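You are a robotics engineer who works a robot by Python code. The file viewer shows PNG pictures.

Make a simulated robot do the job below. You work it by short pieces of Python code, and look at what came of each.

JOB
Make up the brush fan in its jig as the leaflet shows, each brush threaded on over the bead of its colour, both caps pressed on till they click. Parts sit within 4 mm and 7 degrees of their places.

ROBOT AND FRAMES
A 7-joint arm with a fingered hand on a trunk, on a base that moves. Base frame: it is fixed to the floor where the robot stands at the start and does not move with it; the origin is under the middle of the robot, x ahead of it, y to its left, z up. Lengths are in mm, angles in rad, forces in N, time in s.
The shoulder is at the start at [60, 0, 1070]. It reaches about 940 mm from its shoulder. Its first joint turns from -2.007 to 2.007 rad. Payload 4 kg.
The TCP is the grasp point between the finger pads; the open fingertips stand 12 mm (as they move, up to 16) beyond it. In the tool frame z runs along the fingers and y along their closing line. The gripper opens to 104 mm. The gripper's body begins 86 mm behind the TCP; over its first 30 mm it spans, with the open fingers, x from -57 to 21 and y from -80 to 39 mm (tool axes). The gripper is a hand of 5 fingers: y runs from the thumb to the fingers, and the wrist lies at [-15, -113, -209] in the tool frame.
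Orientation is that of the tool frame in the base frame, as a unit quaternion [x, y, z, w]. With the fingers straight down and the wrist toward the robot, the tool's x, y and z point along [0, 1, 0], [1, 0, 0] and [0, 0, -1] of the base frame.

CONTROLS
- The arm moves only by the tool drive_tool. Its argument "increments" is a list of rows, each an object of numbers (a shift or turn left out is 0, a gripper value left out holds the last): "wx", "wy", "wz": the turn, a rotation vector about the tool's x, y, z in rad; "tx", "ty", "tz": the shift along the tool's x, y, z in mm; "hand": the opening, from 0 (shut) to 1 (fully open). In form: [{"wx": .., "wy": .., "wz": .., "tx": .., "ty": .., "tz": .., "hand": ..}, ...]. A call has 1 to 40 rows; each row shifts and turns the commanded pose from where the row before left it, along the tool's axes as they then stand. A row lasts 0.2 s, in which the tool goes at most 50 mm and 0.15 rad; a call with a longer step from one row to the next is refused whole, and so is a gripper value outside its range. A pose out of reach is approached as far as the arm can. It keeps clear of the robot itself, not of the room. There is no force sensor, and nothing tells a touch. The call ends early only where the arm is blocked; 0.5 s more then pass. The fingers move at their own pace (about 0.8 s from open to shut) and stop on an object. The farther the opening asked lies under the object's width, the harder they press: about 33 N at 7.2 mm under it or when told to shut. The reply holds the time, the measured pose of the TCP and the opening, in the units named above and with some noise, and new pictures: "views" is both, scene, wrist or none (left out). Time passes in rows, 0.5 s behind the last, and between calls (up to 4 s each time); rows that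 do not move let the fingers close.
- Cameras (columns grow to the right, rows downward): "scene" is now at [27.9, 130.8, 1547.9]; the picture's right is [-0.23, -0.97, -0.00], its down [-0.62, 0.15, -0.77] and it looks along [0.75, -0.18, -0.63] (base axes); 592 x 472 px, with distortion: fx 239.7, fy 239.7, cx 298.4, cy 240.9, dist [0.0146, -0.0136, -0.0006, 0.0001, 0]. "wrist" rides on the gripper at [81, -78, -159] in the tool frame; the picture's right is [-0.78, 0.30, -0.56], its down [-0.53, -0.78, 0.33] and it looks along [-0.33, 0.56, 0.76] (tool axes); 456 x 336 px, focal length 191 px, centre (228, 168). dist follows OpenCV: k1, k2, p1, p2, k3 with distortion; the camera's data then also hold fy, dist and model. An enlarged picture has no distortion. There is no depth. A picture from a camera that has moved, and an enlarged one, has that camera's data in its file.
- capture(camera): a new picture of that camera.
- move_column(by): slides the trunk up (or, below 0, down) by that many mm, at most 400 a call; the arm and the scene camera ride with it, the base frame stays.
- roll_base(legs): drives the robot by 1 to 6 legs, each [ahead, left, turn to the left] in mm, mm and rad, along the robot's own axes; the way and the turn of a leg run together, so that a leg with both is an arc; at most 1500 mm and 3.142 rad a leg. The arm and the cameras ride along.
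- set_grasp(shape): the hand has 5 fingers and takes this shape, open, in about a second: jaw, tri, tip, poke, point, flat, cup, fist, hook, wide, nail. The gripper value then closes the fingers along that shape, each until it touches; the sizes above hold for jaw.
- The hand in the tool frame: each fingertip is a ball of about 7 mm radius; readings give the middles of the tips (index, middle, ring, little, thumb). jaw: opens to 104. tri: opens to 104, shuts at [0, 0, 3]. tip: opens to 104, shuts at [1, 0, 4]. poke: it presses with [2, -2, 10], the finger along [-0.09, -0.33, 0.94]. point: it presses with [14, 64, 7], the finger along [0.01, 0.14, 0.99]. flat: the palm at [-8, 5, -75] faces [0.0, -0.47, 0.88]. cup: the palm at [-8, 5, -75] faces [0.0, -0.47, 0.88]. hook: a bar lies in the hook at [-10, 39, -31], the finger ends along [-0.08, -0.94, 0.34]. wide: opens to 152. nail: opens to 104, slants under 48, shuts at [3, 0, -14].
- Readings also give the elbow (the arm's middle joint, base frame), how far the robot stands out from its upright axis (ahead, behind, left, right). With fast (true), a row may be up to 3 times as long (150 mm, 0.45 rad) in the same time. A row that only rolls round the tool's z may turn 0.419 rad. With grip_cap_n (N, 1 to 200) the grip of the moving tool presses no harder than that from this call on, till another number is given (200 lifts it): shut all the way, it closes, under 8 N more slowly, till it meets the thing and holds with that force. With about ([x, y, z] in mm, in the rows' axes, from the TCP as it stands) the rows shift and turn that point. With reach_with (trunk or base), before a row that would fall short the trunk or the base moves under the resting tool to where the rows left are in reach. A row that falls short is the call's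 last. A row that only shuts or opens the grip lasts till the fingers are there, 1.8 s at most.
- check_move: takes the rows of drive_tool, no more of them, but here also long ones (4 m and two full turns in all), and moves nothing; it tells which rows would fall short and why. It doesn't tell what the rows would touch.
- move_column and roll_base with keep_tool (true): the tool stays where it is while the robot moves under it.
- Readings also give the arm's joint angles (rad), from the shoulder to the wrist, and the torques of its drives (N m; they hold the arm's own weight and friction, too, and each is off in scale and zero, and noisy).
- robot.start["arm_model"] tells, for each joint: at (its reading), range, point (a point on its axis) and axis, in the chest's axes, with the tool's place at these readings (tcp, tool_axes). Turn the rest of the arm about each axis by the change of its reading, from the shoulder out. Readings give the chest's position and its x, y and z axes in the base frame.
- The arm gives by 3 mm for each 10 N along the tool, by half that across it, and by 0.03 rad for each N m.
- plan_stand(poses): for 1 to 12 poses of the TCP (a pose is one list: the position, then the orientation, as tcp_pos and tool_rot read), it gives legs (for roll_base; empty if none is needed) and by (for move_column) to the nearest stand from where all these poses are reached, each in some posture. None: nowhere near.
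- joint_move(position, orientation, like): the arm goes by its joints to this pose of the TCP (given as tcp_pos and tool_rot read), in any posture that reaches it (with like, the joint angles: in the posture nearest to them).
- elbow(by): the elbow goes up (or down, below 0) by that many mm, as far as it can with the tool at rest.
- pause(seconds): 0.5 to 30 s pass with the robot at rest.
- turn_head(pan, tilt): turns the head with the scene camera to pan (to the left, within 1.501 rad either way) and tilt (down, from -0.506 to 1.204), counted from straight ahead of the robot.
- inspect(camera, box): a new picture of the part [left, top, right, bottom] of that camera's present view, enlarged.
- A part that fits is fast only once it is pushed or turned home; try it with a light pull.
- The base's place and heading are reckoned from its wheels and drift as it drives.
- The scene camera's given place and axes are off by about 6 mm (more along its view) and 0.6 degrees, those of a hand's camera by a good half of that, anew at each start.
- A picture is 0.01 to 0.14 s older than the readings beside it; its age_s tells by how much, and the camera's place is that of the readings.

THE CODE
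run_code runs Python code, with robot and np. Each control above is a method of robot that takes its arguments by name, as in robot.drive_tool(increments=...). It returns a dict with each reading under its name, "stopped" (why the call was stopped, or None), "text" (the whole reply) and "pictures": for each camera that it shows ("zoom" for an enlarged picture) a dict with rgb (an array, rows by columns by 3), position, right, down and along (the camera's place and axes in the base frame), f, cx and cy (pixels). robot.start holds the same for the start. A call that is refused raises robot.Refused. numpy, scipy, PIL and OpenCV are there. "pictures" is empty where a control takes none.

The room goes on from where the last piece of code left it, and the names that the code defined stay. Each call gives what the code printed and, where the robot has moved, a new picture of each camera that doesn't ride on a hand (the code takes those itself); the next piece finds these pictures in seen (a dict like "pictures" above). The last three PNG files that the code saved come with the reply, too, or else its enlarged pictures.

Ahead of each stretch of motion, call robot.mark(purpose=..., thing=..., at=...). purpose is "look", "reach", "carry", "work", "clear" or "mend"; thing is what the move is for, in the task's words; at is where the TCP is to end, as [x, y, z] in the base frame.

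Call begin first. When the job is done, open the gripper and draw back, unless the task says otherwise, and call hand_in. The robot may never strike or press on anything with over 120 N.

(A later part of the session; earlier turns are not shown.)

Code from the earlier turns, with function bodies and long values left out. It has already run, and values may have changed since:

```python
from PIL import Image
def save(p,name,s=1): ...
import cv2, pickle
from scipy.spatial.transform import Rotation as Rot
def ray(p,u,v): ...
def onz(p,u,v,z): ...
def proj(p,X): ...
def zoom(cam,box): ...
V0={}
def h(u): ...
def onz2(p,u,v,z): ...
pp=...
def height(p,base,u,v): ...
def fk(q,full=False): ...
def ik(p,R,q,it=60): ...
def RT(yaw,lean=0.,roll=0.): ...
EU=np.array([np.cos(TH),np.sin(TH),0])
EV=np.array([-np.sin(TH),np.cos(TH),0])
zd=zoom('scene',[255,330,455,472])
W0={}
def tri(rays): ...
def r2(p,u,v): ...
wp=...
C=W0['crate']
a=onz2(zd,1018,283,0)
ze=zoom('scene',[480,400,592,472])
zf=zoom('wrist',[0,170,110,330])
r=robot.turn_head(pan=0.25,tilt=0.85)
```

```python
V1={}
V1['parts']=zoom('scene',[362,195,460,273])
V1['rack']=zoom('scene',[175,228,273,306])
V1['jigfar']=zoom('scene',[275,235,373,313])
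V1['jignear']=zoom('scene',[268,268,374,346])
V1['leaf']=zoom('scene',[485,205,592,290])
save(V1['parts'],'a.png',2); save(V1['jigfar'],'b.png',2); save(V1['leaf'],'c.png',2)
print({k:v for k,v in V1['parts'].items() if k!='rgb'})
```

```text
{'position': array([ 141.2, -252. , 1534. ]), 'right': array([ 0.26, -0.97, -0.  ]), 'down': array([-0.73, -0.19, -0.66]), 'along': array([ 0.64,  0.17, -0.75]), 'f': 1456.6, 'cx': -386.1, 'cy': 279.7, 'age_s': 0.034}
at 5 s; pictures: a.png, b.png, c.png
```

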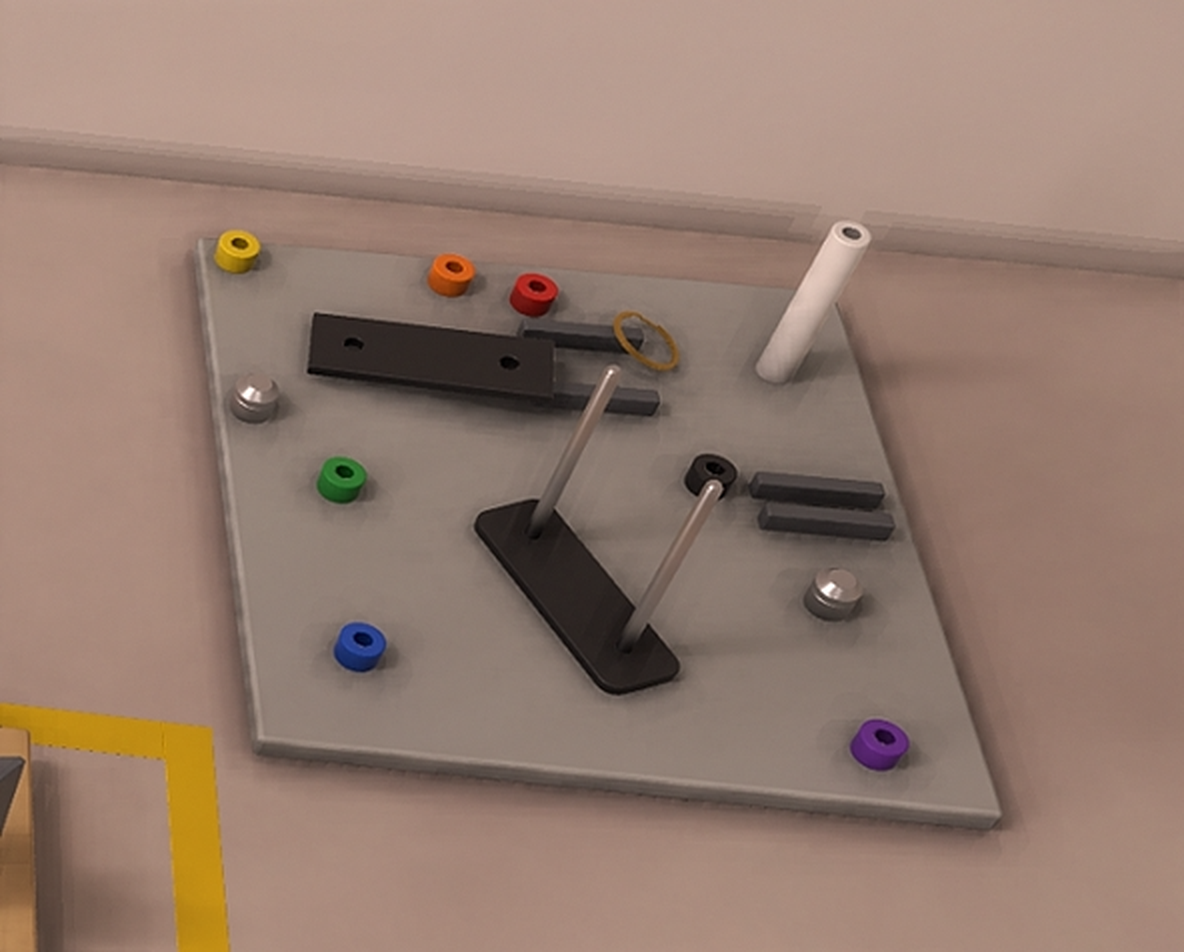

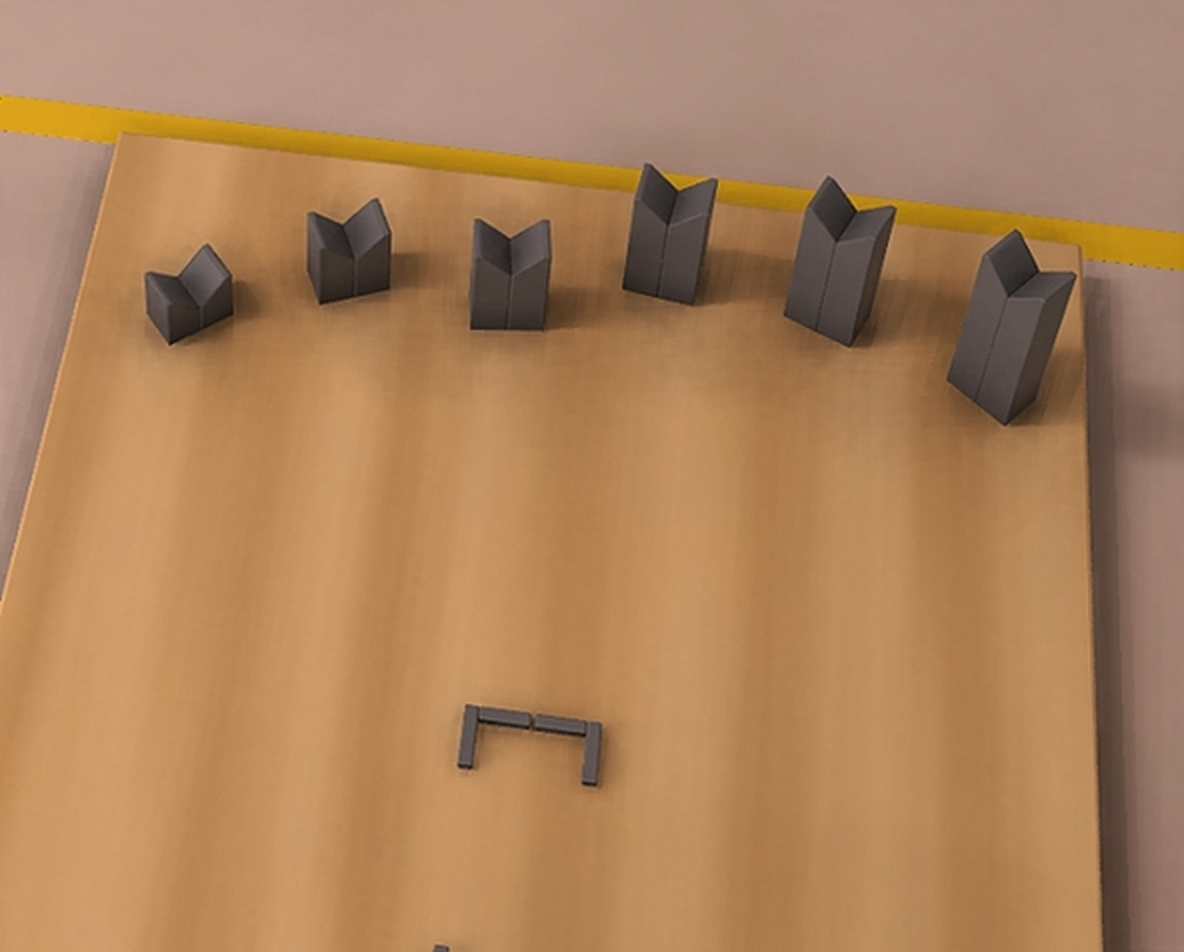

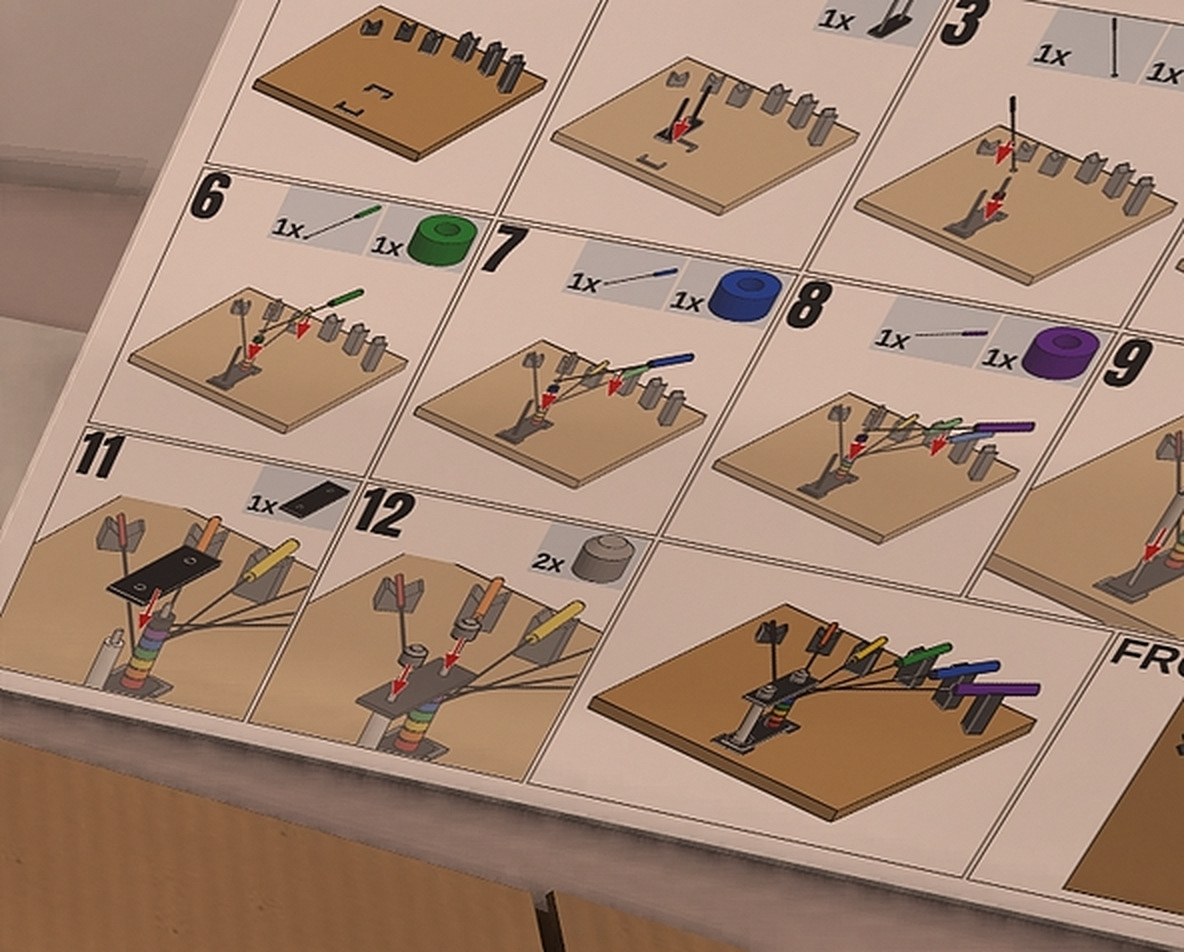

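```python
np.set_printoptions(precision=4,suppress=True,linewidth=160)
for i in range(4):
    c=robot.capture(camera='wrist'); w=c['pictures']['wrist']; print(w['position'],w['right'],w['along'],w['age_s'])
print(c.keys())
for i in range(3):
    w=robot.capture(camera='scene')['pictures']['scene']; print(w['position'],w['right'],w['along'])
np.set_printoptions(precision=2,suppress=True,linewidth=160)
p1={'yellow':(240,243),'orange':(454,268),'red':(537,287),'green':(345,472),'blue':(363,639),'purple':(885,737),'black':(715,468),'h1':(353,343),'h2':(509,362),'c2':(256,738),'c3':(999,813),'pin1top':(613,371),'pin2top':(714,486),'tubetop':(851,233)}
pp.update(pin1top=(528,349,0),pin2top=(648,397,0),tubetop=(576,219,0)); wp.update(pin1top=(507,232),pin2top=(529,330),tubetop=(673,266))
R1={}
for k,uv in p1.items():
    a=tri([r2(V0['parts'],*pp[k][:2]),r2(V1['parts'],*uv)]); b=tri([r2(V0['parts'],*pp[k][:2]),r2(V1['parts'],*uv),r2(W0['parts'],*wp[k])]); R1[k]=b[0]; print(k,a,b)
save(V1['jignear'],'a.png',2); save(V1['rack'],'b.png',2)
```

```text
[ 294.8 -813.9 1304. ] [ 0.3044 -0.7739  0.5553] [ 0.5578 -0.3276 -0.7625] 0.018
[ 294.8 -813.9 1304. ] [ 0.3044 -0.7739  0.5553] [ 0.5578 -0.3276 -0.7625] 0.018
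[ 294.8 -813.9 1304. ] [ 0.3044 -0.7739  0.5553] [ 0.5578 -0.3276 -0.7625] 0.018
[ 294.8 -813.9 1304. ] [ 0.3044 -0.7739  0.5553] [ 0.5578 -0.3276 -0.7625] 0.018
dict_keys(['stopped', 'text', 'taken', 'pictures'])
[ 141.2 -252.  1534. ] [ 0.257  -0.9664 -0.0009] [ 0.6383  0.1704 -0.7507]
[ 141.2 -252.  1534. ] [ 0.257  -0.9664 -0.0009] [ 0.6383  0.1704 -0.7507]
[ 141.2 -252.  1534. ] [ 0.257  -0.9664 -0.0009] [ 0.6383  0.1704 -0.7507]
yellow (array([ 951.09, -397.35,  849.9 ]), [1.62, 1.62]) (array([ 954.15, -398.88,  847.67]), [1.72, 1.84, 0.9])
orange (array([ 955.2 , -468.03,  851.67]), [1.36, 1.36]) (array([ 960.  , -470.74,  847.82]), [1.33, 2.05, 1.03])
red (array([ 951.38, -494.78,  852.64]), [1.42, 1.42]) (array([ 956.18, -497.67,  848.83]), [1.41, 2.09, 1.08])
green (array([ 849.34, -433.89,  849.34]), [1.67, 1.67]) (array([ 852.76, -435.97,  846.43]), [1.74, 2.04, 1.04])
blue (array([ 779.01, -440.21,  848.92]), [1.84, 1.84]) (array([ 781.9 , -442.16,  846.36]), [1.98, 2.09, 1.11])
purple (array([ 777.45, -589.13,  850.97]), [2.04, 2.04]) (array([ 781.61, -592.86,  846.79]), [1.94, 2.65, 1.19])
black (array([ 878.61, -547.54,  852.03]), [1.71, 1.71]) (array([ 883.79, -551.27,  847.41]), [1.61, 2.49, 1.19])
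h1 (array([ 911.02, -435.78,  849.1 ]), [1.75, 1.75]) (array([ 915.37, -438.22,  845.51]), [1.76, 2.28, 1.07])
h2 (array([ 908.63, -484.07,  854.63]), [1.83, 1.83]) (array([ 913.03, -486.82,  851.07]), [1.86, 2.34, 1.15])
c2 (array([ 738.44, -411.73,  840.89]), [1.8, 1.8]) (array([ 741.38, -413.67,  837.19]), [1.53, 2.44, 0.95])
c3 (array([ 763.13, -622.47,  842.64]), [2.61, 2.61]) (array([ 767.93, -627.17,  837.89]), [2.6, 3.26, 1.67])
pin1top (array([ 838.29, -491.4 ,  920.19]), [1.82, 1.82]) (array([ 841.84, -493.88,  917.5 ]), [1.92, 2.18, 1.17])
pin2top (array([ 795.61, -516.42,  922.15]), [1.32, 1.32]) (array([ 800.02, -519.73,  918.07]), [1.22, 2.14, 1.03])
tubetop (array([ 935.18, -571.36,  908.93]), [1.65, 1.65]) (array([ 941.14, -575.56,  904.54]), [1.64, 2.48, 1.39])
at 5 s; pictures: a.png, b.png
```

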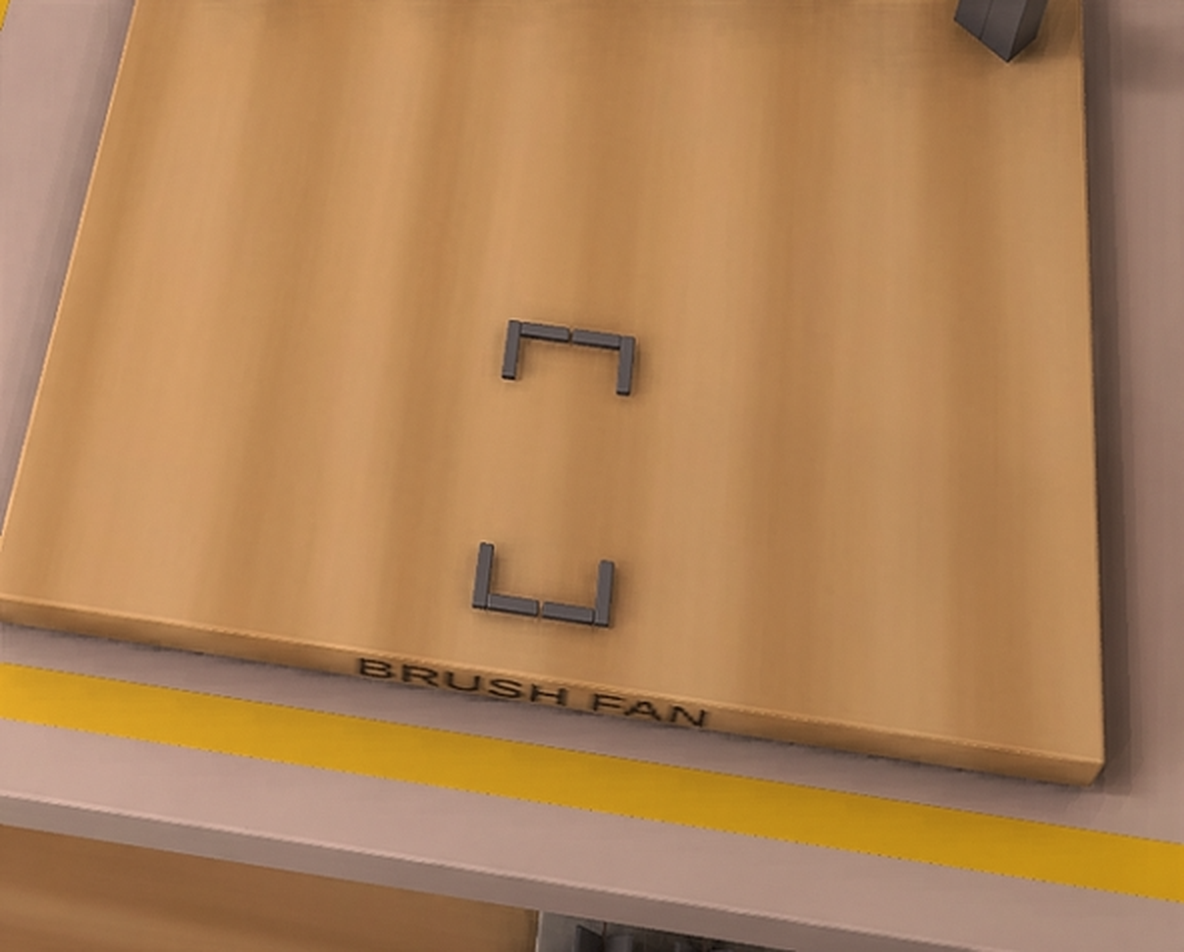

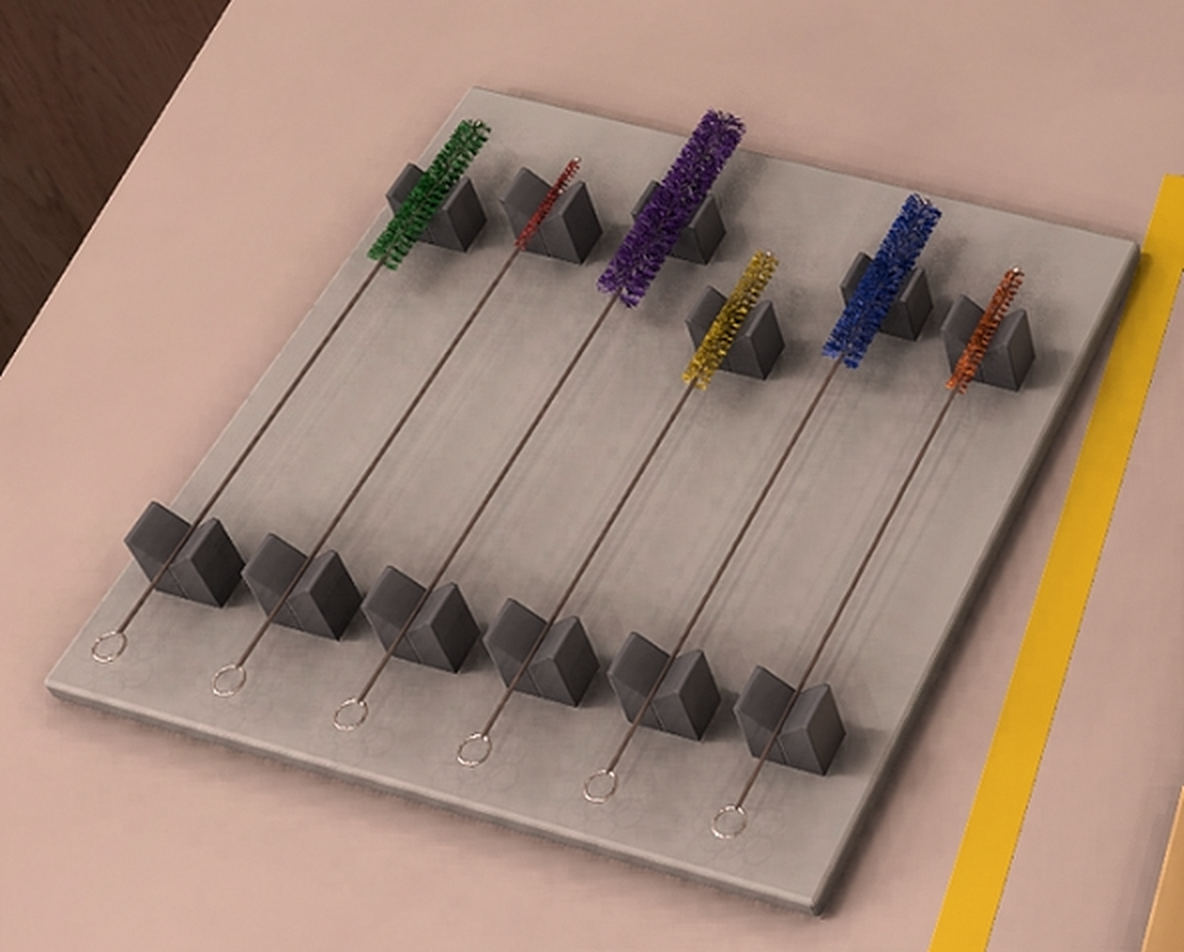

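```python
from scipy.spatial.transform import Slerp
from scipy.ndimage import gaussian_filter1d
LAST=r
def mpose(r): return np.array(r['tcp_pos'],float),Rot.from_quat(r['tool_rot']).as_matrix()
class St: pass
ST=St(); ST.p,ST.R=mpose(r); ST.R=RT(np.degrees(0.0096)); ST.hand=1.0
def plan(wps,acc=14.,blend=12.):
    """wps: list of dict(p,R,hand,v); v in mm per row. Returns rows and the end state"""
    P=[ST.p.copy()]; Rs=[ST.R.copy()]; H=[ST.hand]; V=[]
    for w in wps:
        P.append(np.array(w.get('p',P[-1]),float)); Rs.append(w.get('R',Rs[-1])); H.append(w.get('hand',H[-1])); V.append(w.get('v',42.))
    dp=[];dr=[];dh=[];dv=[]; R00=Rs[0]
    for i in range(len(wps)):
        ang=np.linalg.norm(Rot.from_matrix(Rs[i].T@Rs[i+1]).as_rotvec())
        L=max(np.linalg.norm(P[i+1]-P[i]),ang*330,abs(H[i+1]-H[i])*30,0.05)
        n=max(int(np.ceil(L/0.5)),2); t=np.linspace(0,1,n+1)[(0 if i==0 else 1):]
        dp.append(P[i]+np.outer(t,P[i+1]-P[i])); q=Slerp([0,1],Rot.from_matrix([Rs[i],Rs[i+1]]))(t).as_quat()
        dr.append(q); dh.append(H[i]+t*(H[i+1]-H[i])); dv.append(np.full(len(t),V[i]))
    dp=np.vstack(dp); dr=np.vstack(dr); dh=np.concatenate(dh); dv=np.concatenate(dv)
    for i in range(1,len(dr)):
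        if dr[i]@dr[i-1]<0: dr[i]*=-1
    if len(wps)>1 and blend>0:
        k=min(int(blend*2*4),len(dp)-1)
        def sm(a):
            b=np.concatenate([2*a[:1]-a[k:0:-1],a,2*a[-1:]-a[-2:-k-2:-1]]); return gaussian_filter1d(b,min(blend*2,k/4),axis=0,mode='nearest')[k:-k]
        dp=sm(dp); dr=sm(dr)
    dr/=np.linalg.norm(dr,axis=1)[:,None]; RR=Rot.from_quat(dr)
    ds=np.maximum.reduce([np.linalg.norm(np.diff(dp,axis=0),axis=1),(RR[:-1].inv()*RR[1:]).magnitude()*330,np.abs(np.diff(dh))*30,np.full(len(dp)-1,1e-4)])
    v=dv.copy(); v[0]=min(v[0],3); v[-1]=min(v[-1],1.5)
    for i in range(1,len(v)): v[i]=min(v[i],np.sqrt(v[i-1]**2+2*acc*ds[i-1]))
    for i in range(len(v)-2,-1,-1): v[i]=min(v[i],np.sqrt(v[i+1]**2+2*acc*ds[i]))
    T=np.r_[0,np.cumsum(ds/(0.5*(v[1:]+v[:-1])))]; n=max(1,int(np.ceil(T[-1]-0.05))); ts=np.linspace(0,T[-1],n+1)[1:]
    ps=np.stack([np.interp(ts,T,dp[:,j]) for j in range(3)],1); Rk=Slerp(T,RR)(np.minimum(ts,T[-1])).as_matrix(); hs=np.interp(ts,T,dh)
    ps[-1]=P[-1]; Rk[-1]=Rs[-1]
    rows=[]; p=ST.p; R=ST.R; states=[]
    for a,b,c in zip(ps,Rk,hs):
        t=R.T@(a-p); w=Rot.from_matrix(R.T@b).as_rotvec()
        row=dict(tx=float(t[0]),ty=float(t[1]),tz=float(t[2]),wx=float(w[0]),wy=float(w[1]),wz=float(w[2]))
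        if max(H)-min(H)>1e-9: row['hand']=float(np.clip(c,0,1))
        rows.append(row); p=a; R=b; states.append((a,b,float(np.clip(c,0,1))))
    return rows,states
LOG=[]
def report(r,short=False):
    p,R=mpose(r); e=p-ST.p; er=Rot.from_matrix(R@ST.R.T).as_rotvec()
    print('t',r['clock'],'tcp',p,'err',e,'rot err(mrad)',(er*1000).round(0),'gap',r['finger_gap'],'stopped',r['stopped'])
    if not short: print('   tips',r['fingertips'][0],r['fingertips'][4],'q',r['joint angles'],'chest',r['chest position'])
def go(wps,acc=14.,blend=12.,check=False,short=False,**kw):
    global LAST
    if isinstance(wps,dict): wps=[wps]
    rows,states=plan(wps,acc,blend)
    if check:
        print(len(rows),'rows'); print(robot.check_move(increments=rows[:40])['text']); return
    for i in range(0,len(rows),40):
        r=robot.drive_tool(increments=rows[i:i+40],**kw); LAST=r
        ST.p,ST.R,ST.hand=states[min(i+40,len(rows))-1]
        LOG.append((ST.p.copy(),ST.R.copy(),ST.hand,{k:v for k,v in r.items() if k!='pictures'}))
        if r['stopped']:
            print('STOPPED',r['text']); break
    report(r,short); return r
def grip(hand,**kw):
    global LAST
    r=robot.drive_tool(increments=[dict(hand=float(hand))],**kw); LAST=r; ST.hand=hand
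    LOG.append((ST.p.copy(),ST.R.copy(),ST.hand,{k:v for k,v in r.items() if k!='pictures'})); report(r); return r
def G(mm): return mm/104.
go([dict(p=[560,-700,1100],R=RT(10),hand=G(90))],check=True)
go([dict(p=[560,-700,1100],R=RT(10)),dict(p=[760,-560,1020],R=RT(28)),dict(p=[821,-507,960],R=RT(32)),dict(p=[821,-507,905])],check=True)
```

```text
10 rows
every row is in reach
fingertips at the last pose, as now bent (base frame): [[616.0, -687.0, 1099.0], [557.0, -708.0, 1148.0], [556.0, -724.0, 1156.0], [558.0, -735.0, 1162.0], [500.0, -708.0, 1099.0]]
19 rows
every row is in reach
fingertips at the last pose, as now bent (base frame): [[869.0, -473.0, 904.0], [822.0, -515.0, 953.0], [827.0, -530.0, 961.0], [833.0, -540.0, 967.0], [769.0, -537.0, 904.0]]
at 5 s; pictures: scene
```

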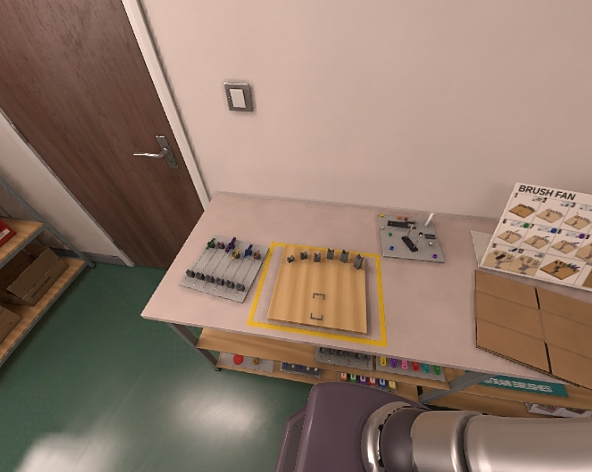

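```python
PICS={}
def full(cam):
    return robot.capture(camera=cam)['pictures'][cam]
def snap(name,cam,X,wpx,s=2,fp=None,file=None):
    """zoom of cam about the base-frame point X, wpx pixels of the full view wide"""
    fp=fp or full(cam); u,v=proj(fp,X); Hh,Ww=fp['rgb'].shape[:2]; hp=wpx*Hh/Ww
    l=np.clip(u-wpx/2,0,Ww-wpx); t=np.clip(v-hp/2,0,Hh-hp)
    z=zoom(cam,[l,t,l+wpx,t+hp]); z['cam']=cam; z['read']={k:v for k,v in LAST.items() if k not in('pictures','text')}; z['cmd']=(ST.p.copy(),ST.R.copy()); PICS[name]=z
    if file: save(z,file,s)
    return z
TRAY=np.array([870,-520,850.])
snap('w1_tray','wrist',TRAY,100,file='a.png')
robot.mark(purpose='reach',thing='base with two pins',at=[821,-507,905])
go(dict(p=[640,-645,1070],R=RT(18),hand=G(90)))
snap('w2_tray','wrist',TRAY,150,file='b.png')
save(full('wrist'),'c.png',2)
```

```text
t 8.8 tcp [ 639.9 -642.6 1069.1] err [-0.1  2.4 -0.9] rot err(mrad) [ 5.  6. -0.] gap 93.2 stopped None
   tips [-0.2, 46.8, 5.4] [0.2, -53.3, 2.5] q [0.956, 0.356, 0.379, 1.587, 0.494, 0.88, -1.18] chest [124.2, -423.5, 1070.0]
at 9 s; pictures: scene, a.png, b.png, c.png
```

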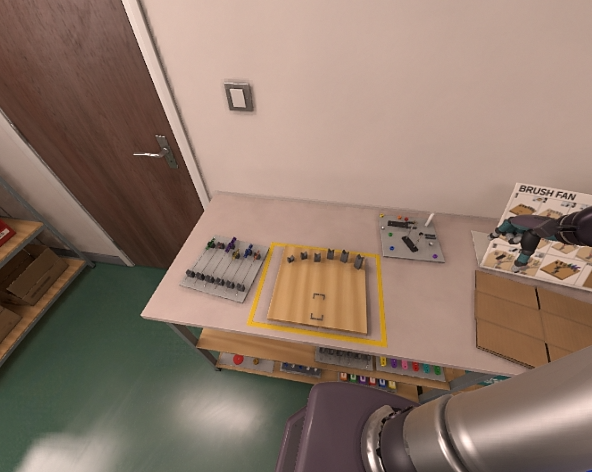

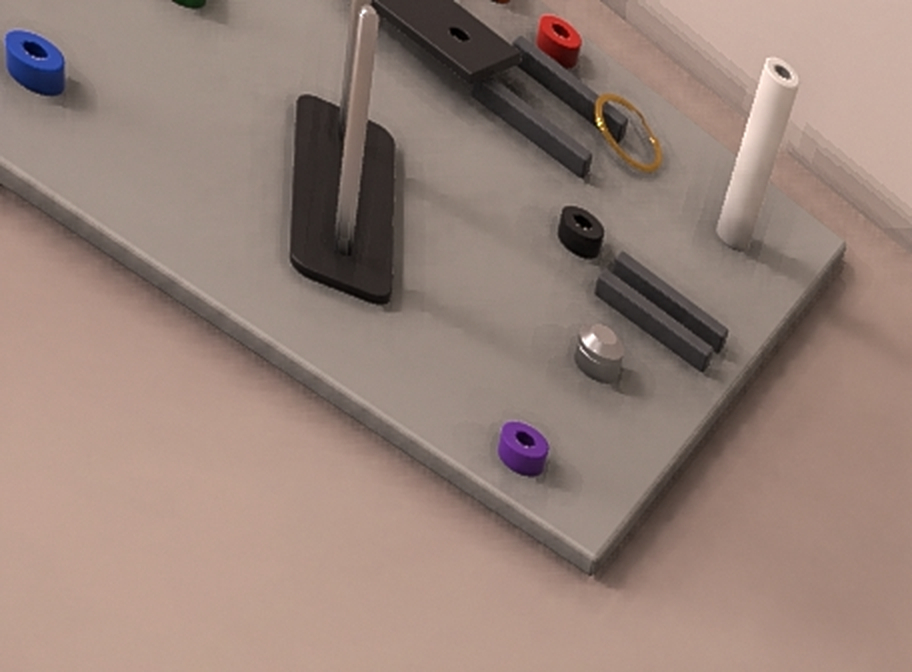

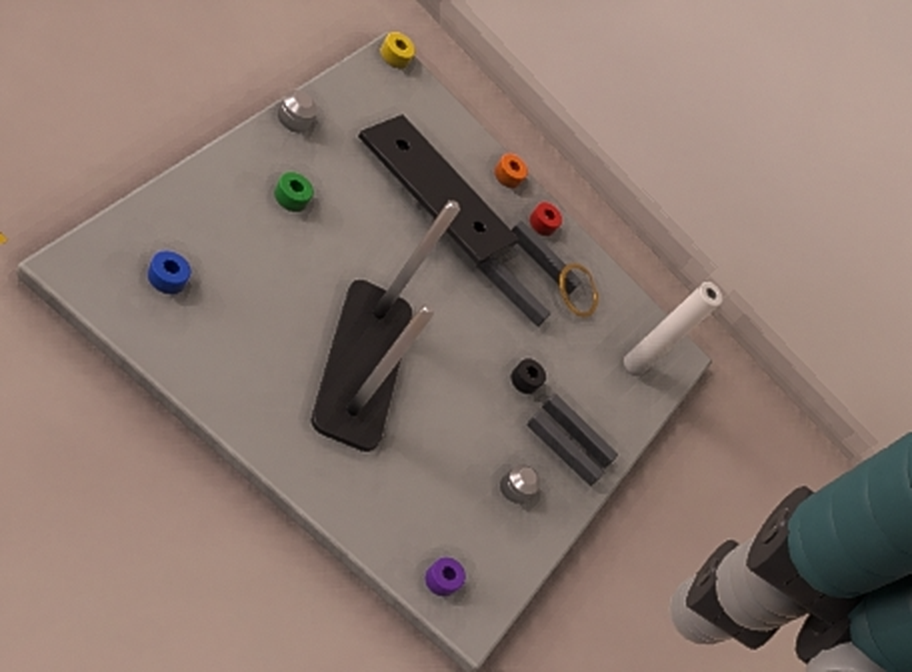

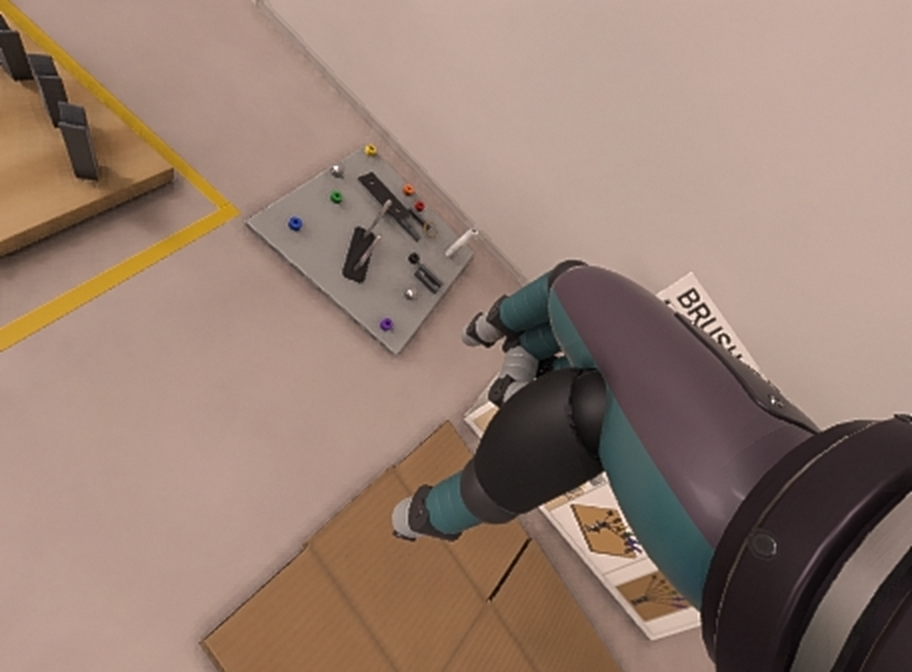

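```python
def tiles(name,cam,pts,wpx):
    fp=full(cam)
    for k,X in pts.items():
        u,v=proj(fp,X)
        if 5<u<fp['rgb'].shape[1]-5 and 5<v<fp['rgb'].shape[0]-5: snap(name+'_'+k,cam,X,wpx,fp=fp)
    fp['cam']=cam; fp['read']={k:v for k,v in LAST.items() if k not in('pictures','text')}; fp['cmd']=(ST.p.copy(),ST.R.copy()); PICS[name+'_full']=fp
BEADS=['yellow','orange','red','green','blue','purple','black']
TP={k:R1[k] for k in BEADS+['pin1top','pin2top','tubetop']}
tiles('w2','wrist',TP,76)
go(dict(p=[800,-525,985],R=RT(30),hand=G(76)))
tiles('w3','wrist',TP,76)
snap('w3_tray','wrist',TRAY,220,file='a.png')
save(full('wrist'),'b.png',2)
snap('s3_tray','scene',[820,-500,930],130,file='c.png')
```

```text
t 11.0 tcp [ 800.3 -521.4  986.7] err [0.3 3.6 1.7] rot err(mrad) [-2.  1. -0.] gap 71.1 stopped None
   tips [-0.4, 40.6, 5.4] [-0.6, -40.6, 3.3] q [0.545, 0.742, 0.377, 1.264, 0.312, 0.742, -1.018] chest [125.5, -424.0, 1069.8]
at 11 s; pictures: scene, a.png, b.png, c.png
```

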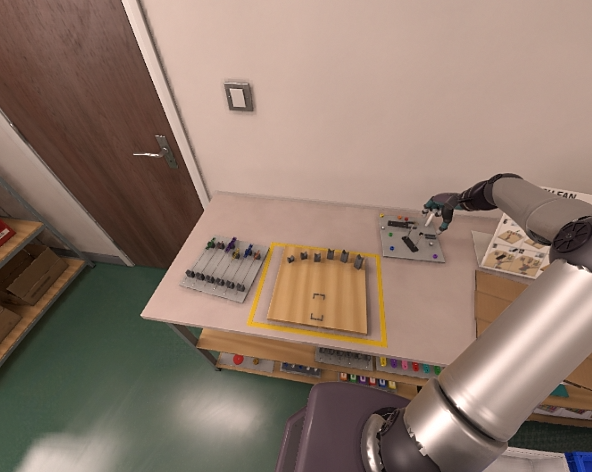

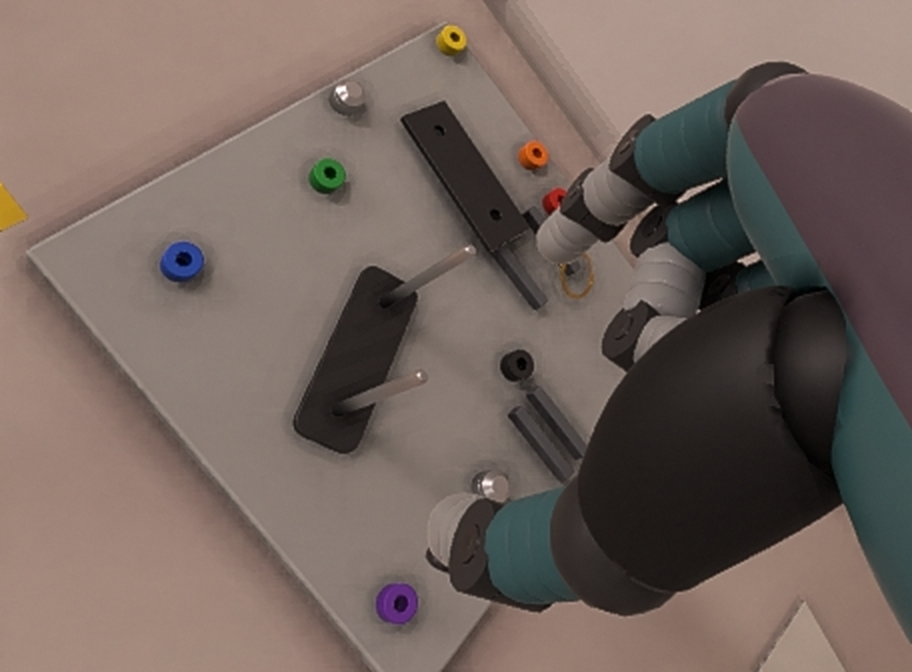

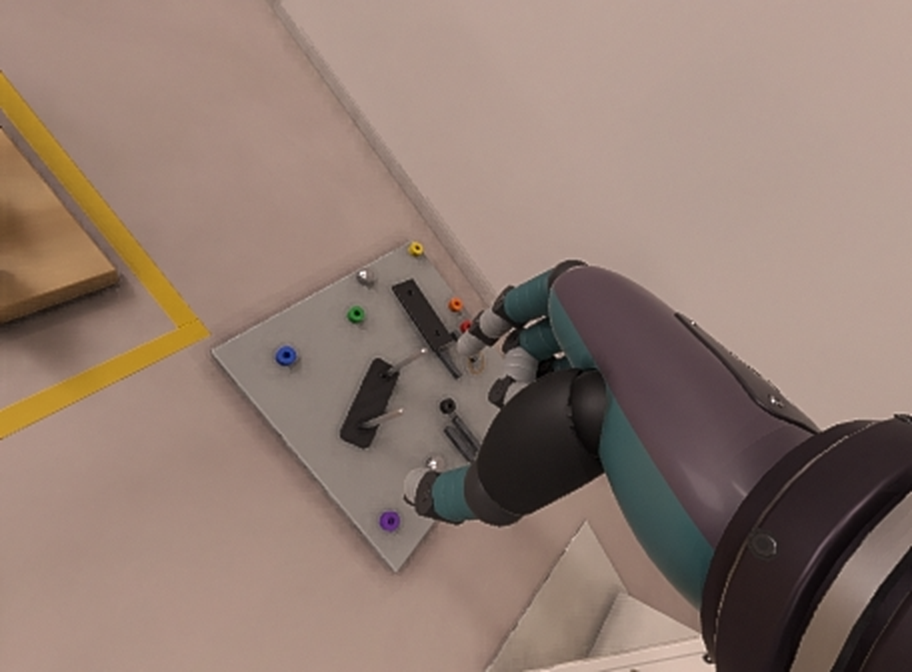

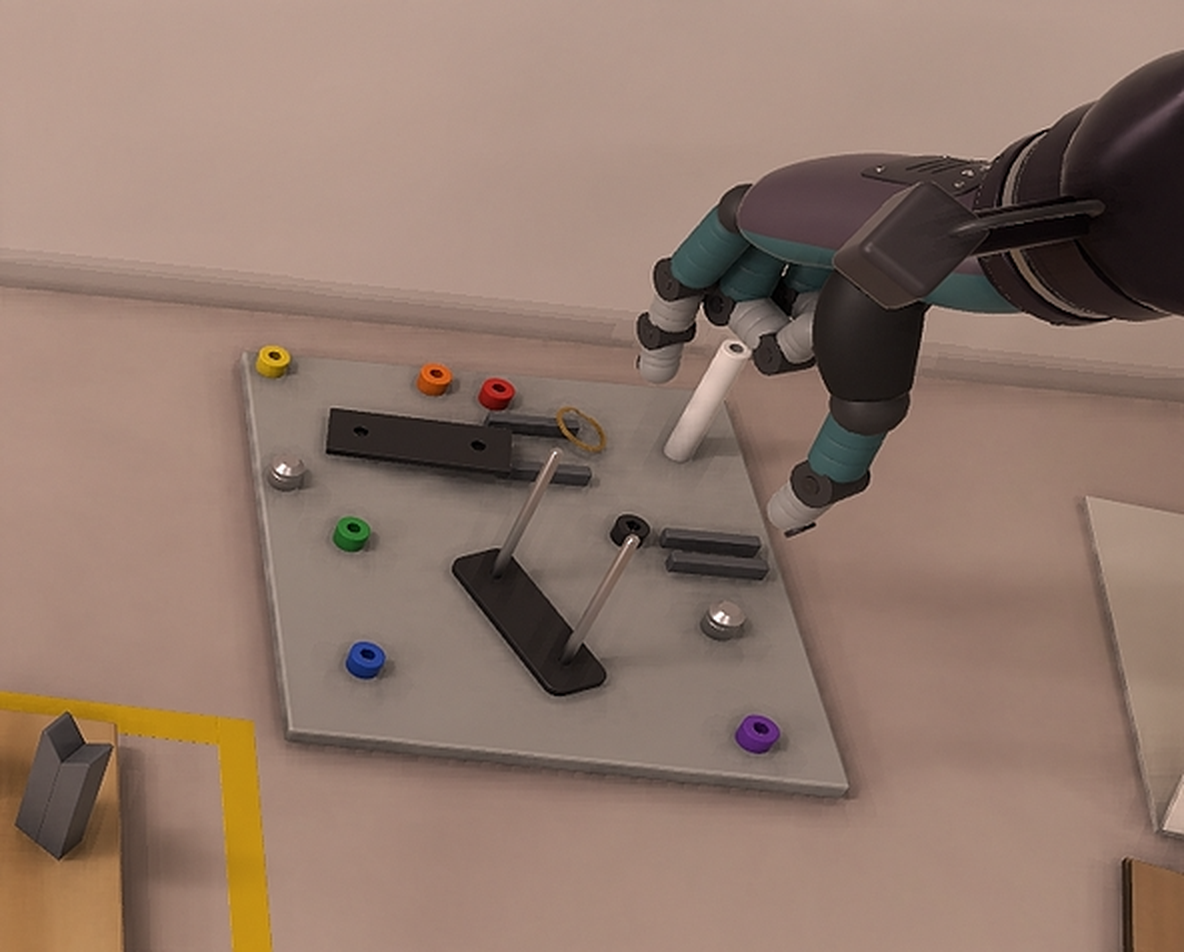

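```python
from scipy.optimize import least_squares
from scipy.ndimage import map_coordinates, gaussian_filter
from PIL import ImageDraw
def lab(p):
    if '_lab' not in p:
        L=cv2.cvtColor(p['rgb'].astype(np.float32)/255,cv2.COLOR_RGB2Lab); p['_lab']=gaussian_filter(L,(0.7,0.7,0))
    return p['_lab']
def basis(a):
    a=np.array(a,float); a/=np.linalg.norm(a); e=np.cross(a,[0,1,0.] if abs(a[1])<0.9 else [1,0,0.]); e/=np.linalg.norm(e); return e,np.cross(a,e),a
def cyl_edges(p,c,R,H,rh=None,axis=(0,0,1),n=48,top_full=False,nside=5):
    """c: middle of the top face. returns 3D points and tangents of the outline (and the hole's rim), and labels"""
    e1,e2,a=basis(axis); d=np.array(p['position'])-c; ph=np.arctan2(d@e2,d@e1); dist=np.hypot(d@e1,d@e2)
    al=np.arccos(min(R/max(dist,1e-6),0.999))
    X=[];T=[];Lb=[]
    def arc(cc,r,a0,a1,m,l):
        t=np.linspace(a0,a1,m); X.append(cc+r*(np.outer(np.cos(t),e1)+np.outer(np.sin(t),e2))); T.append(np.outer(-np.sin(t),e1)+np.outer(np.cos(t),e2)); Lb.extend([l]*m)
    arc(c,R,ph+al+0.05,ph+2*np.pi-al-0.05,n//2,0)
    arc(c-a*H,R,ph-al+0.05,ph+al-0.05,n//2,1)
    for s in (1,-1):
        q=c+R*(np.cos(ph+s*al)*e1+np.sin(ph+s*al)*e2); X.append(q-np.outer(np.linspace(0.1,0.9,nside)*H,a)); T.append(np.tile(a*s,(nside,1))); Lb.extend([2]*nside)
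    if rh: arc(c,rh,0,2*np.pi*(1-2/n),n//2,3)
    if top_full: arc(c,R,ph-al+0.05,ph+al-0.05,n//2,4)
    return np.vstack(X),np.vstack(T),np.array(Lb)
def pn(p,X,T):
    u=np.atleast_2d(proj(p,X)); t=np.atleast_2d(proj(p,X+0.05*T))-u; t/=np.linalg.norm(t,axis=1)[:,None]+1e-12; return u,np.stack([t[:,1],-t[:,0]],1)
def find_edges(p,u,nrm,srch,wts=(1,1,1),prior=None):
    L=lab(p); s=np.arange(-srch,srch+0.01,0.25); pts=u[:,None,:]+s[None,:,None]*nrm[:,None,:]
    prof=np.stack([map_coordinates(L[...,k],[pts[...,1],pts[...,0]],order=1,mode='nearest')*wts[k] for k in range(3)],-1)
    g=np.linalg.norm(gaussian_filter1d(prof,2.5,axis=1,order=1),axis=2)*4
    sc=g*np.exp(-0.5*(s/(prior or srch))**2)[None]
    loc=np.zeros_like(g,bool); loc[:,1:-1]=(g[:,1:-1]>=g[:,:-2])&(g[:,1:-1]>=g[:,2:])
    sc=np.where(loc,sc,0); i=sc.argmax(1); ii=np.clip(i,1,len(s)-2); k=np.arange(len(u))
    den=g[k,ii-1]-2*g[k,ii]+g[k,ii+1]; off=np.where(den<-1e-9,0.5*(g[k,ii-1]-g[k,ii+1])/np.minimum(den,-1e-9),0)
    Hh,Ww=L.shape[:2]; inside=(u[:,0]>2)&(u[:,0]<Ww-3)&(u[:,1]>2)&(u[:,1]<Hh-3)
    st=np.where((sc[k,i]>0)&inside,g[k,ii],0)
    return u+(s[ii]+off*0.25)[:,None]*nrm,st
def fit(pics,model,x0,sched=(8,4,2.5,2),wts=(1,1,1),gmin=1.2,prior=None,fs=0.5,verbose=False):
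    """model(x,p)->X,T[,labels]; prior(x)-> extra residuals"""
    x=np.array(x0,float)
    for srch in sched:
        obs=[]
        for p in pics:
            m=model(x,p); u,nr=pn(p,m[0],m[1]); e,st=find_edges(p,u,nr,srch,wts); wv=np.clip(st/(3*gmin),0,1)*(st>gmin)
            if 'mask' in p: wv=wv*p['mask'](e)
            obs.append((e,nr,wv))
        def res(x):
            o=[]
            for p,(e,nr,wv) in zip(pics,obs):
                o.append(((np.atleast_2d(proj(p,model(x,p)[0]))-e)*nr).sum(1)*wv)
            if prior: o.append(np.atleast_1d(prior(x)))
            return np.concatenate(o)
        s=least_squares(res,x,loss='cauchy',f_scale=max(fs,srch/6),diff_step=None,x_scale='jac'); x=s.x
    rr=res(x); rr=rr[rr!=0]
    info=dict(med=float(np.median(np.abs(rr))) if len(rr) else 9,n=len(rr),inl=int((np.abs(rr)<0.8).sum()),obs=obs)
    try: info['sd']=np.sqrt(np.diag(np.linalg.inv(s.jac.T@s.jac)))*0.6
    except Exception: info['sd']=None
    return x,info
def crop(p,X,half,size=300,draw=None,pts=None):
    c=np.atleast_2d(proj(p,X)).mean(0); s=size/(2*half)
    M=np.array([[s,0,size/2-0.5-s*c[0]],[0,s,size/2-0.5-s*c[1]]]); im=cv2.warpAffine(p['rgb'],M,(size,size),flags=cv2.INTER_CUBIC)
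    if draw is not None:
        for q in np.atleast_2d(proj(p,draw)):
            q=M@np.r_[q,1]; cv2.circle(im,(int(round(q[0]*16)),int(round(q[1]*16))),14,(0,255,255),-1,cv2.LINE_AA,4)
    if pts is not None:
        for q in pts:
            q=M@np.r_[q,1]; cv2.circle(im,(int(round(q[0]*16)),int(round(q[1]*16))),14,(255,0,255),-1,cv2.LINE_AA,4)
    return im
def sheet(ims,file,cols=4):
    while len(ims)%cols: ims=ims+[np.zeros_like(ims[0])]
    Image.fromarray(np.vstack([np.hstack(ims[i:i+cols]) for i in range(0,len(ims),cols)])).save(file)
COL={'yellow':(205,160,15),'orange':(210,95,20),'red':(160,25,22),'green':(35,115,40),'blue':(28,58,140),'purple':(95,32,115),'black':(35,28,26)}
def blob(p,X,name,rad):
    u=proj(p,X); L=lab(p); c=cv2.cvtColor(np.array([[COL[name]]],np.float32)/255,cv2.COLOR_RGB2Lab)[0,0]
    if name=='black': m=L[...,0]<22
    else:
        ab=L[...,1:]; ch=np.linalg.norm(ab,axis=2); m=(ch>20)&((ab@c[1:])/(ch*np.linalg.norm(c[1:])+1e-9)>np.cos(np.radians(14)))
    n,lb,stt,cen=cv2.connectedComponentsWithStats(cv2.morphologyEx(m.astype(np.uint8),cv2.MORPH_CLOSE,np.ones((3,3),np.uint8)))
    best=None
    for i in range(1,n):
        d=np.linalg.norm(cen[i]-u)
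        if stt[i,4]>40 and d<rad and (best is None or stt[i,4]/(10+d)>best[0]): best=(stt[i,4]/(10+d),i)
    if best is None: return None
    hull=cv2.convexHull(np.argwhere(lb==best[1])[:,::-1].astype(np.int32)); mo=cv2.moments(hull); return np.array([mo['m10']/mo['m00'],mo['m01']/mo['m00']])
BR,BH,BRH=6.5,8.,2.7
ims=[]
for nm in ['w2','w3']:
    for k in ['blue','green','purple','yellow']:
        p=PICS[nm+'_'+k]; c=blob(p,R1[k]-[0,0,4],k,60); X=onz(p,*c,R1[k][2]-4)+[0,0,4]
        md=lambda x,p: cyl_edges(p,np.array([x[0],x[1],R1[k][2]]),x[2],x[3],x[4])
        x,inf=fit([p],md,[X[0],X[1],BR,BH,BRH],sched=(4,3,2)); print(nm,k,x,inf['med'],inf['inl'],inf['n'])
        E=md(x,p)[0]; ims.append(crop(p,E,45,draw=E))
sheet(ims,'a.png')
```

```text
w2 blue [ 789.98 -441.1     6.75    7.73    2.77] 0.08090532438721519 82 82
w2 green [ 860.71 -434.45    6.72    7.76    2.74] 0.08332119524959644 82 82
w2 purple [ 790.21 -592.17    6.74    7.7     2.76] 0.06843746217920399 82 82
w2 yellow [ 961.57 -398.07    6.72    7.73    2.71] 0.08914948199402242 82 82
w3 blue [ 792.5  -439.68    6.75    7.66    2.82] 0.09618010324320198 80 82
w3 green [ 862.66 -432.87    6.71    7.69    2.79] 0.06847914907498151 81 82
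w3 purple [ 793.46 -589.4     6.72    7.69    2.83] 0.0903942166560068 82 82
w3 yellow [ 962.67 -396.37    6.69    7.6     2.79] 0.11893027340441788 82 82
at 11 s; pictures: a.png
```

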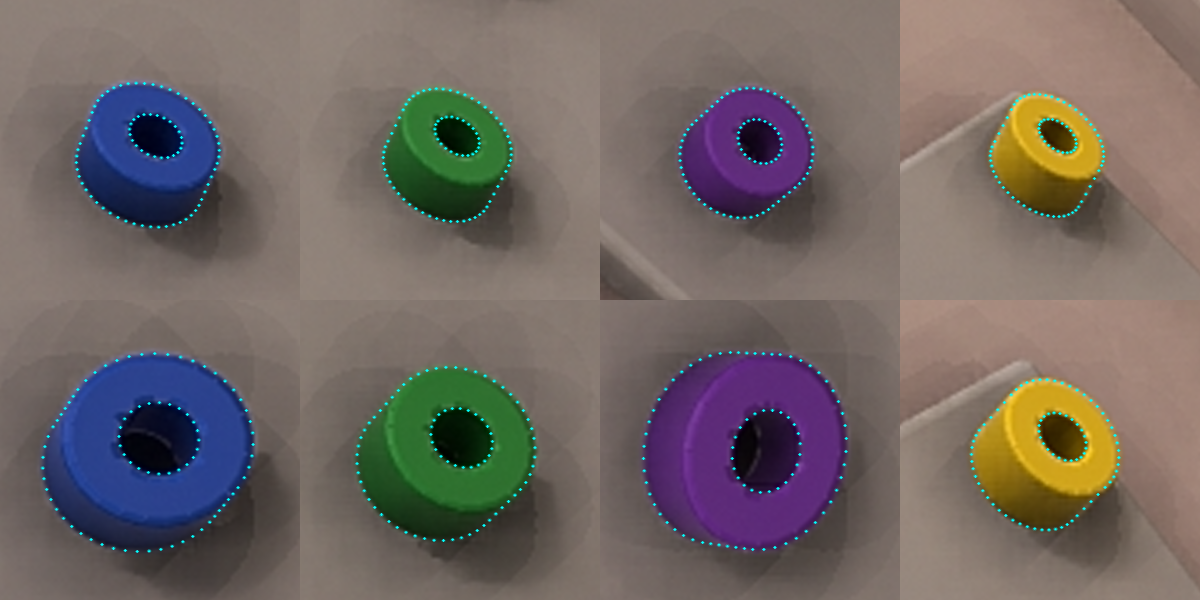

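```python
BR,BH,BRH=6.73,7.7,2.77
def cam_of(p): return np.array(p['position'],float),np.stack([p['right'],p['down'],p['along']],1).astype(float)
def ortho(M):
    U,_,Vt=np.linalg.svd(M); return U@Vt
OBS=[]   # (view, landmark, x, y (normalised), sigma (normalised))
VIEWS={} # view -> (cam, position, axes)
def addobs(view,p,lm,uv,sig=0.3,cam=None):
    global OBS
    o,M=cam_of(p); VIEWS[view]=(cam or p.get('cam','scene'),o,ortho(M))
    OBS=[q for q in OBS if not(q[0]==view and q[1]==lm)]
    OBS.append((view,lm,(uv[0]-p['cx'])/p['f'],(uv[1]-p['cy'])/p['f'],sig/p['f']))
def fit_bead(p,name,X0,rad=60):
    c=blob(p,X0-[0,0,4],name,rad)
    if c is None: return None
    X=onz(p,*c,X0[2]-4)+[0,0,4]
    md=lambda x,p: cyl_edges(p,np.array(x[:3]),BR,BH,BRH)
    x,inf=fit([p],md,X,sched=(4,3,2),prior=lambda x:(x[2]-X0[2])*0.05); return x,inf
R2={k:v+np.array([9,2,0]) for k,v in R1.items()}
V1['parts']['cam']='scene'
for view,get in [('w1',lambda k:PICS['w1_tray']),('w2',lambda k:PICS.get('w2_'+k)),('w3',lambda k:PICS.get('w3_'+k)),('s1',lambda k:V1['parts']),('s3',lambda k:PICS['s3_tray'])]:
    for k in BEADS:
        p=get(k)
        if p is None or (view,k) in [('w3','red'),('s1','black'),('s3','black')]: continue
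        u=proj(p,R2[k])
        if not(15<u[0]<p['rgb'].shape[1]-15 and 15<u[1]<p['rgb'].shape[0]-15): continue
        o=fit_bead(p,k,R2[k],40)
        if o is None: print(view,k,'none'); continue
        x,inf=o; ok=inf['inl']>0.8*82
        print(view,k,x,round(inf['med'],2),inf['inl'],ok)
        if ok: addobs(view,p,k,proj(p,x),0.15)
```

```text
w1 purple [ 791.   -594.45  842.22] 0.1 83 True
w1 black [ 896.39 -551.    840.21] 0.13 81 True
w2 yellow [ 961.86 -397.93  847.4 ] 0.1 83 True
w2 orange [ 971.69 -468.83  844.25] 0.08 83 True
w2 red [ 970.48 -495.9   842.76] 0.11 83 True
w2 green [ 860.59 -434.51  846.56] 0.09 83 True
w2 blue [ 789.21 -441.57  847.54] 0.08 83 True
w2 purple [ 790.06 -592.17  847.02] 0.07 83 True
w2 black [ 893.83 -550.05  844.9 ] 0.11 83 True
w3 yellow [ 964.37 -395.77  845.81] 0.12 83 True
w3 orange [ 972.95 -467.14  843.77] 0.12 83 True
w3 green [ 863.11 -432.72  845.63] 0.07 82 True
w3 blue [ 792.25 -439.81  847.12] 0.12 81 True
w3 purple [ 793.51 -589.45  846.65] 0.11 83 True
w3 black none
s1 yellow [ 958.14 -397.93  846.04] 0.07 82 True
s1 orange [ 971.25 -471.59  840.54] 0.06 83 True
s1 red [ 964.94 -498.07  843.45] 0.1 83 True
s1 green [ 856.52 -434.77  844.9 ] 0.07 83 True
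s1 blue [ 785.81 -441.31  844.4 ] 0.07 83 True
s1 purple [ 785.91 -592.12  845.  ] 0.08 83 True
s3 yellow [ 962.54 -398.51  842.53] 0.12 83 True
s3 orange [ 975.52 -472.53  837.16] 0.09 83 True
s3 red [ 969.94 -499.34  839.5 ] 0.08 83 True
s3 green [ 857.77 -434.88  843.91] 0.07 83 True
s3 blue [ 786.89 -441.4   843.56] 0.06 83 True
s3 purple [ 786.72 -592.27  844.46] 0.06 83 True
at 11 s; pictures: none, as the robot has not moved
```

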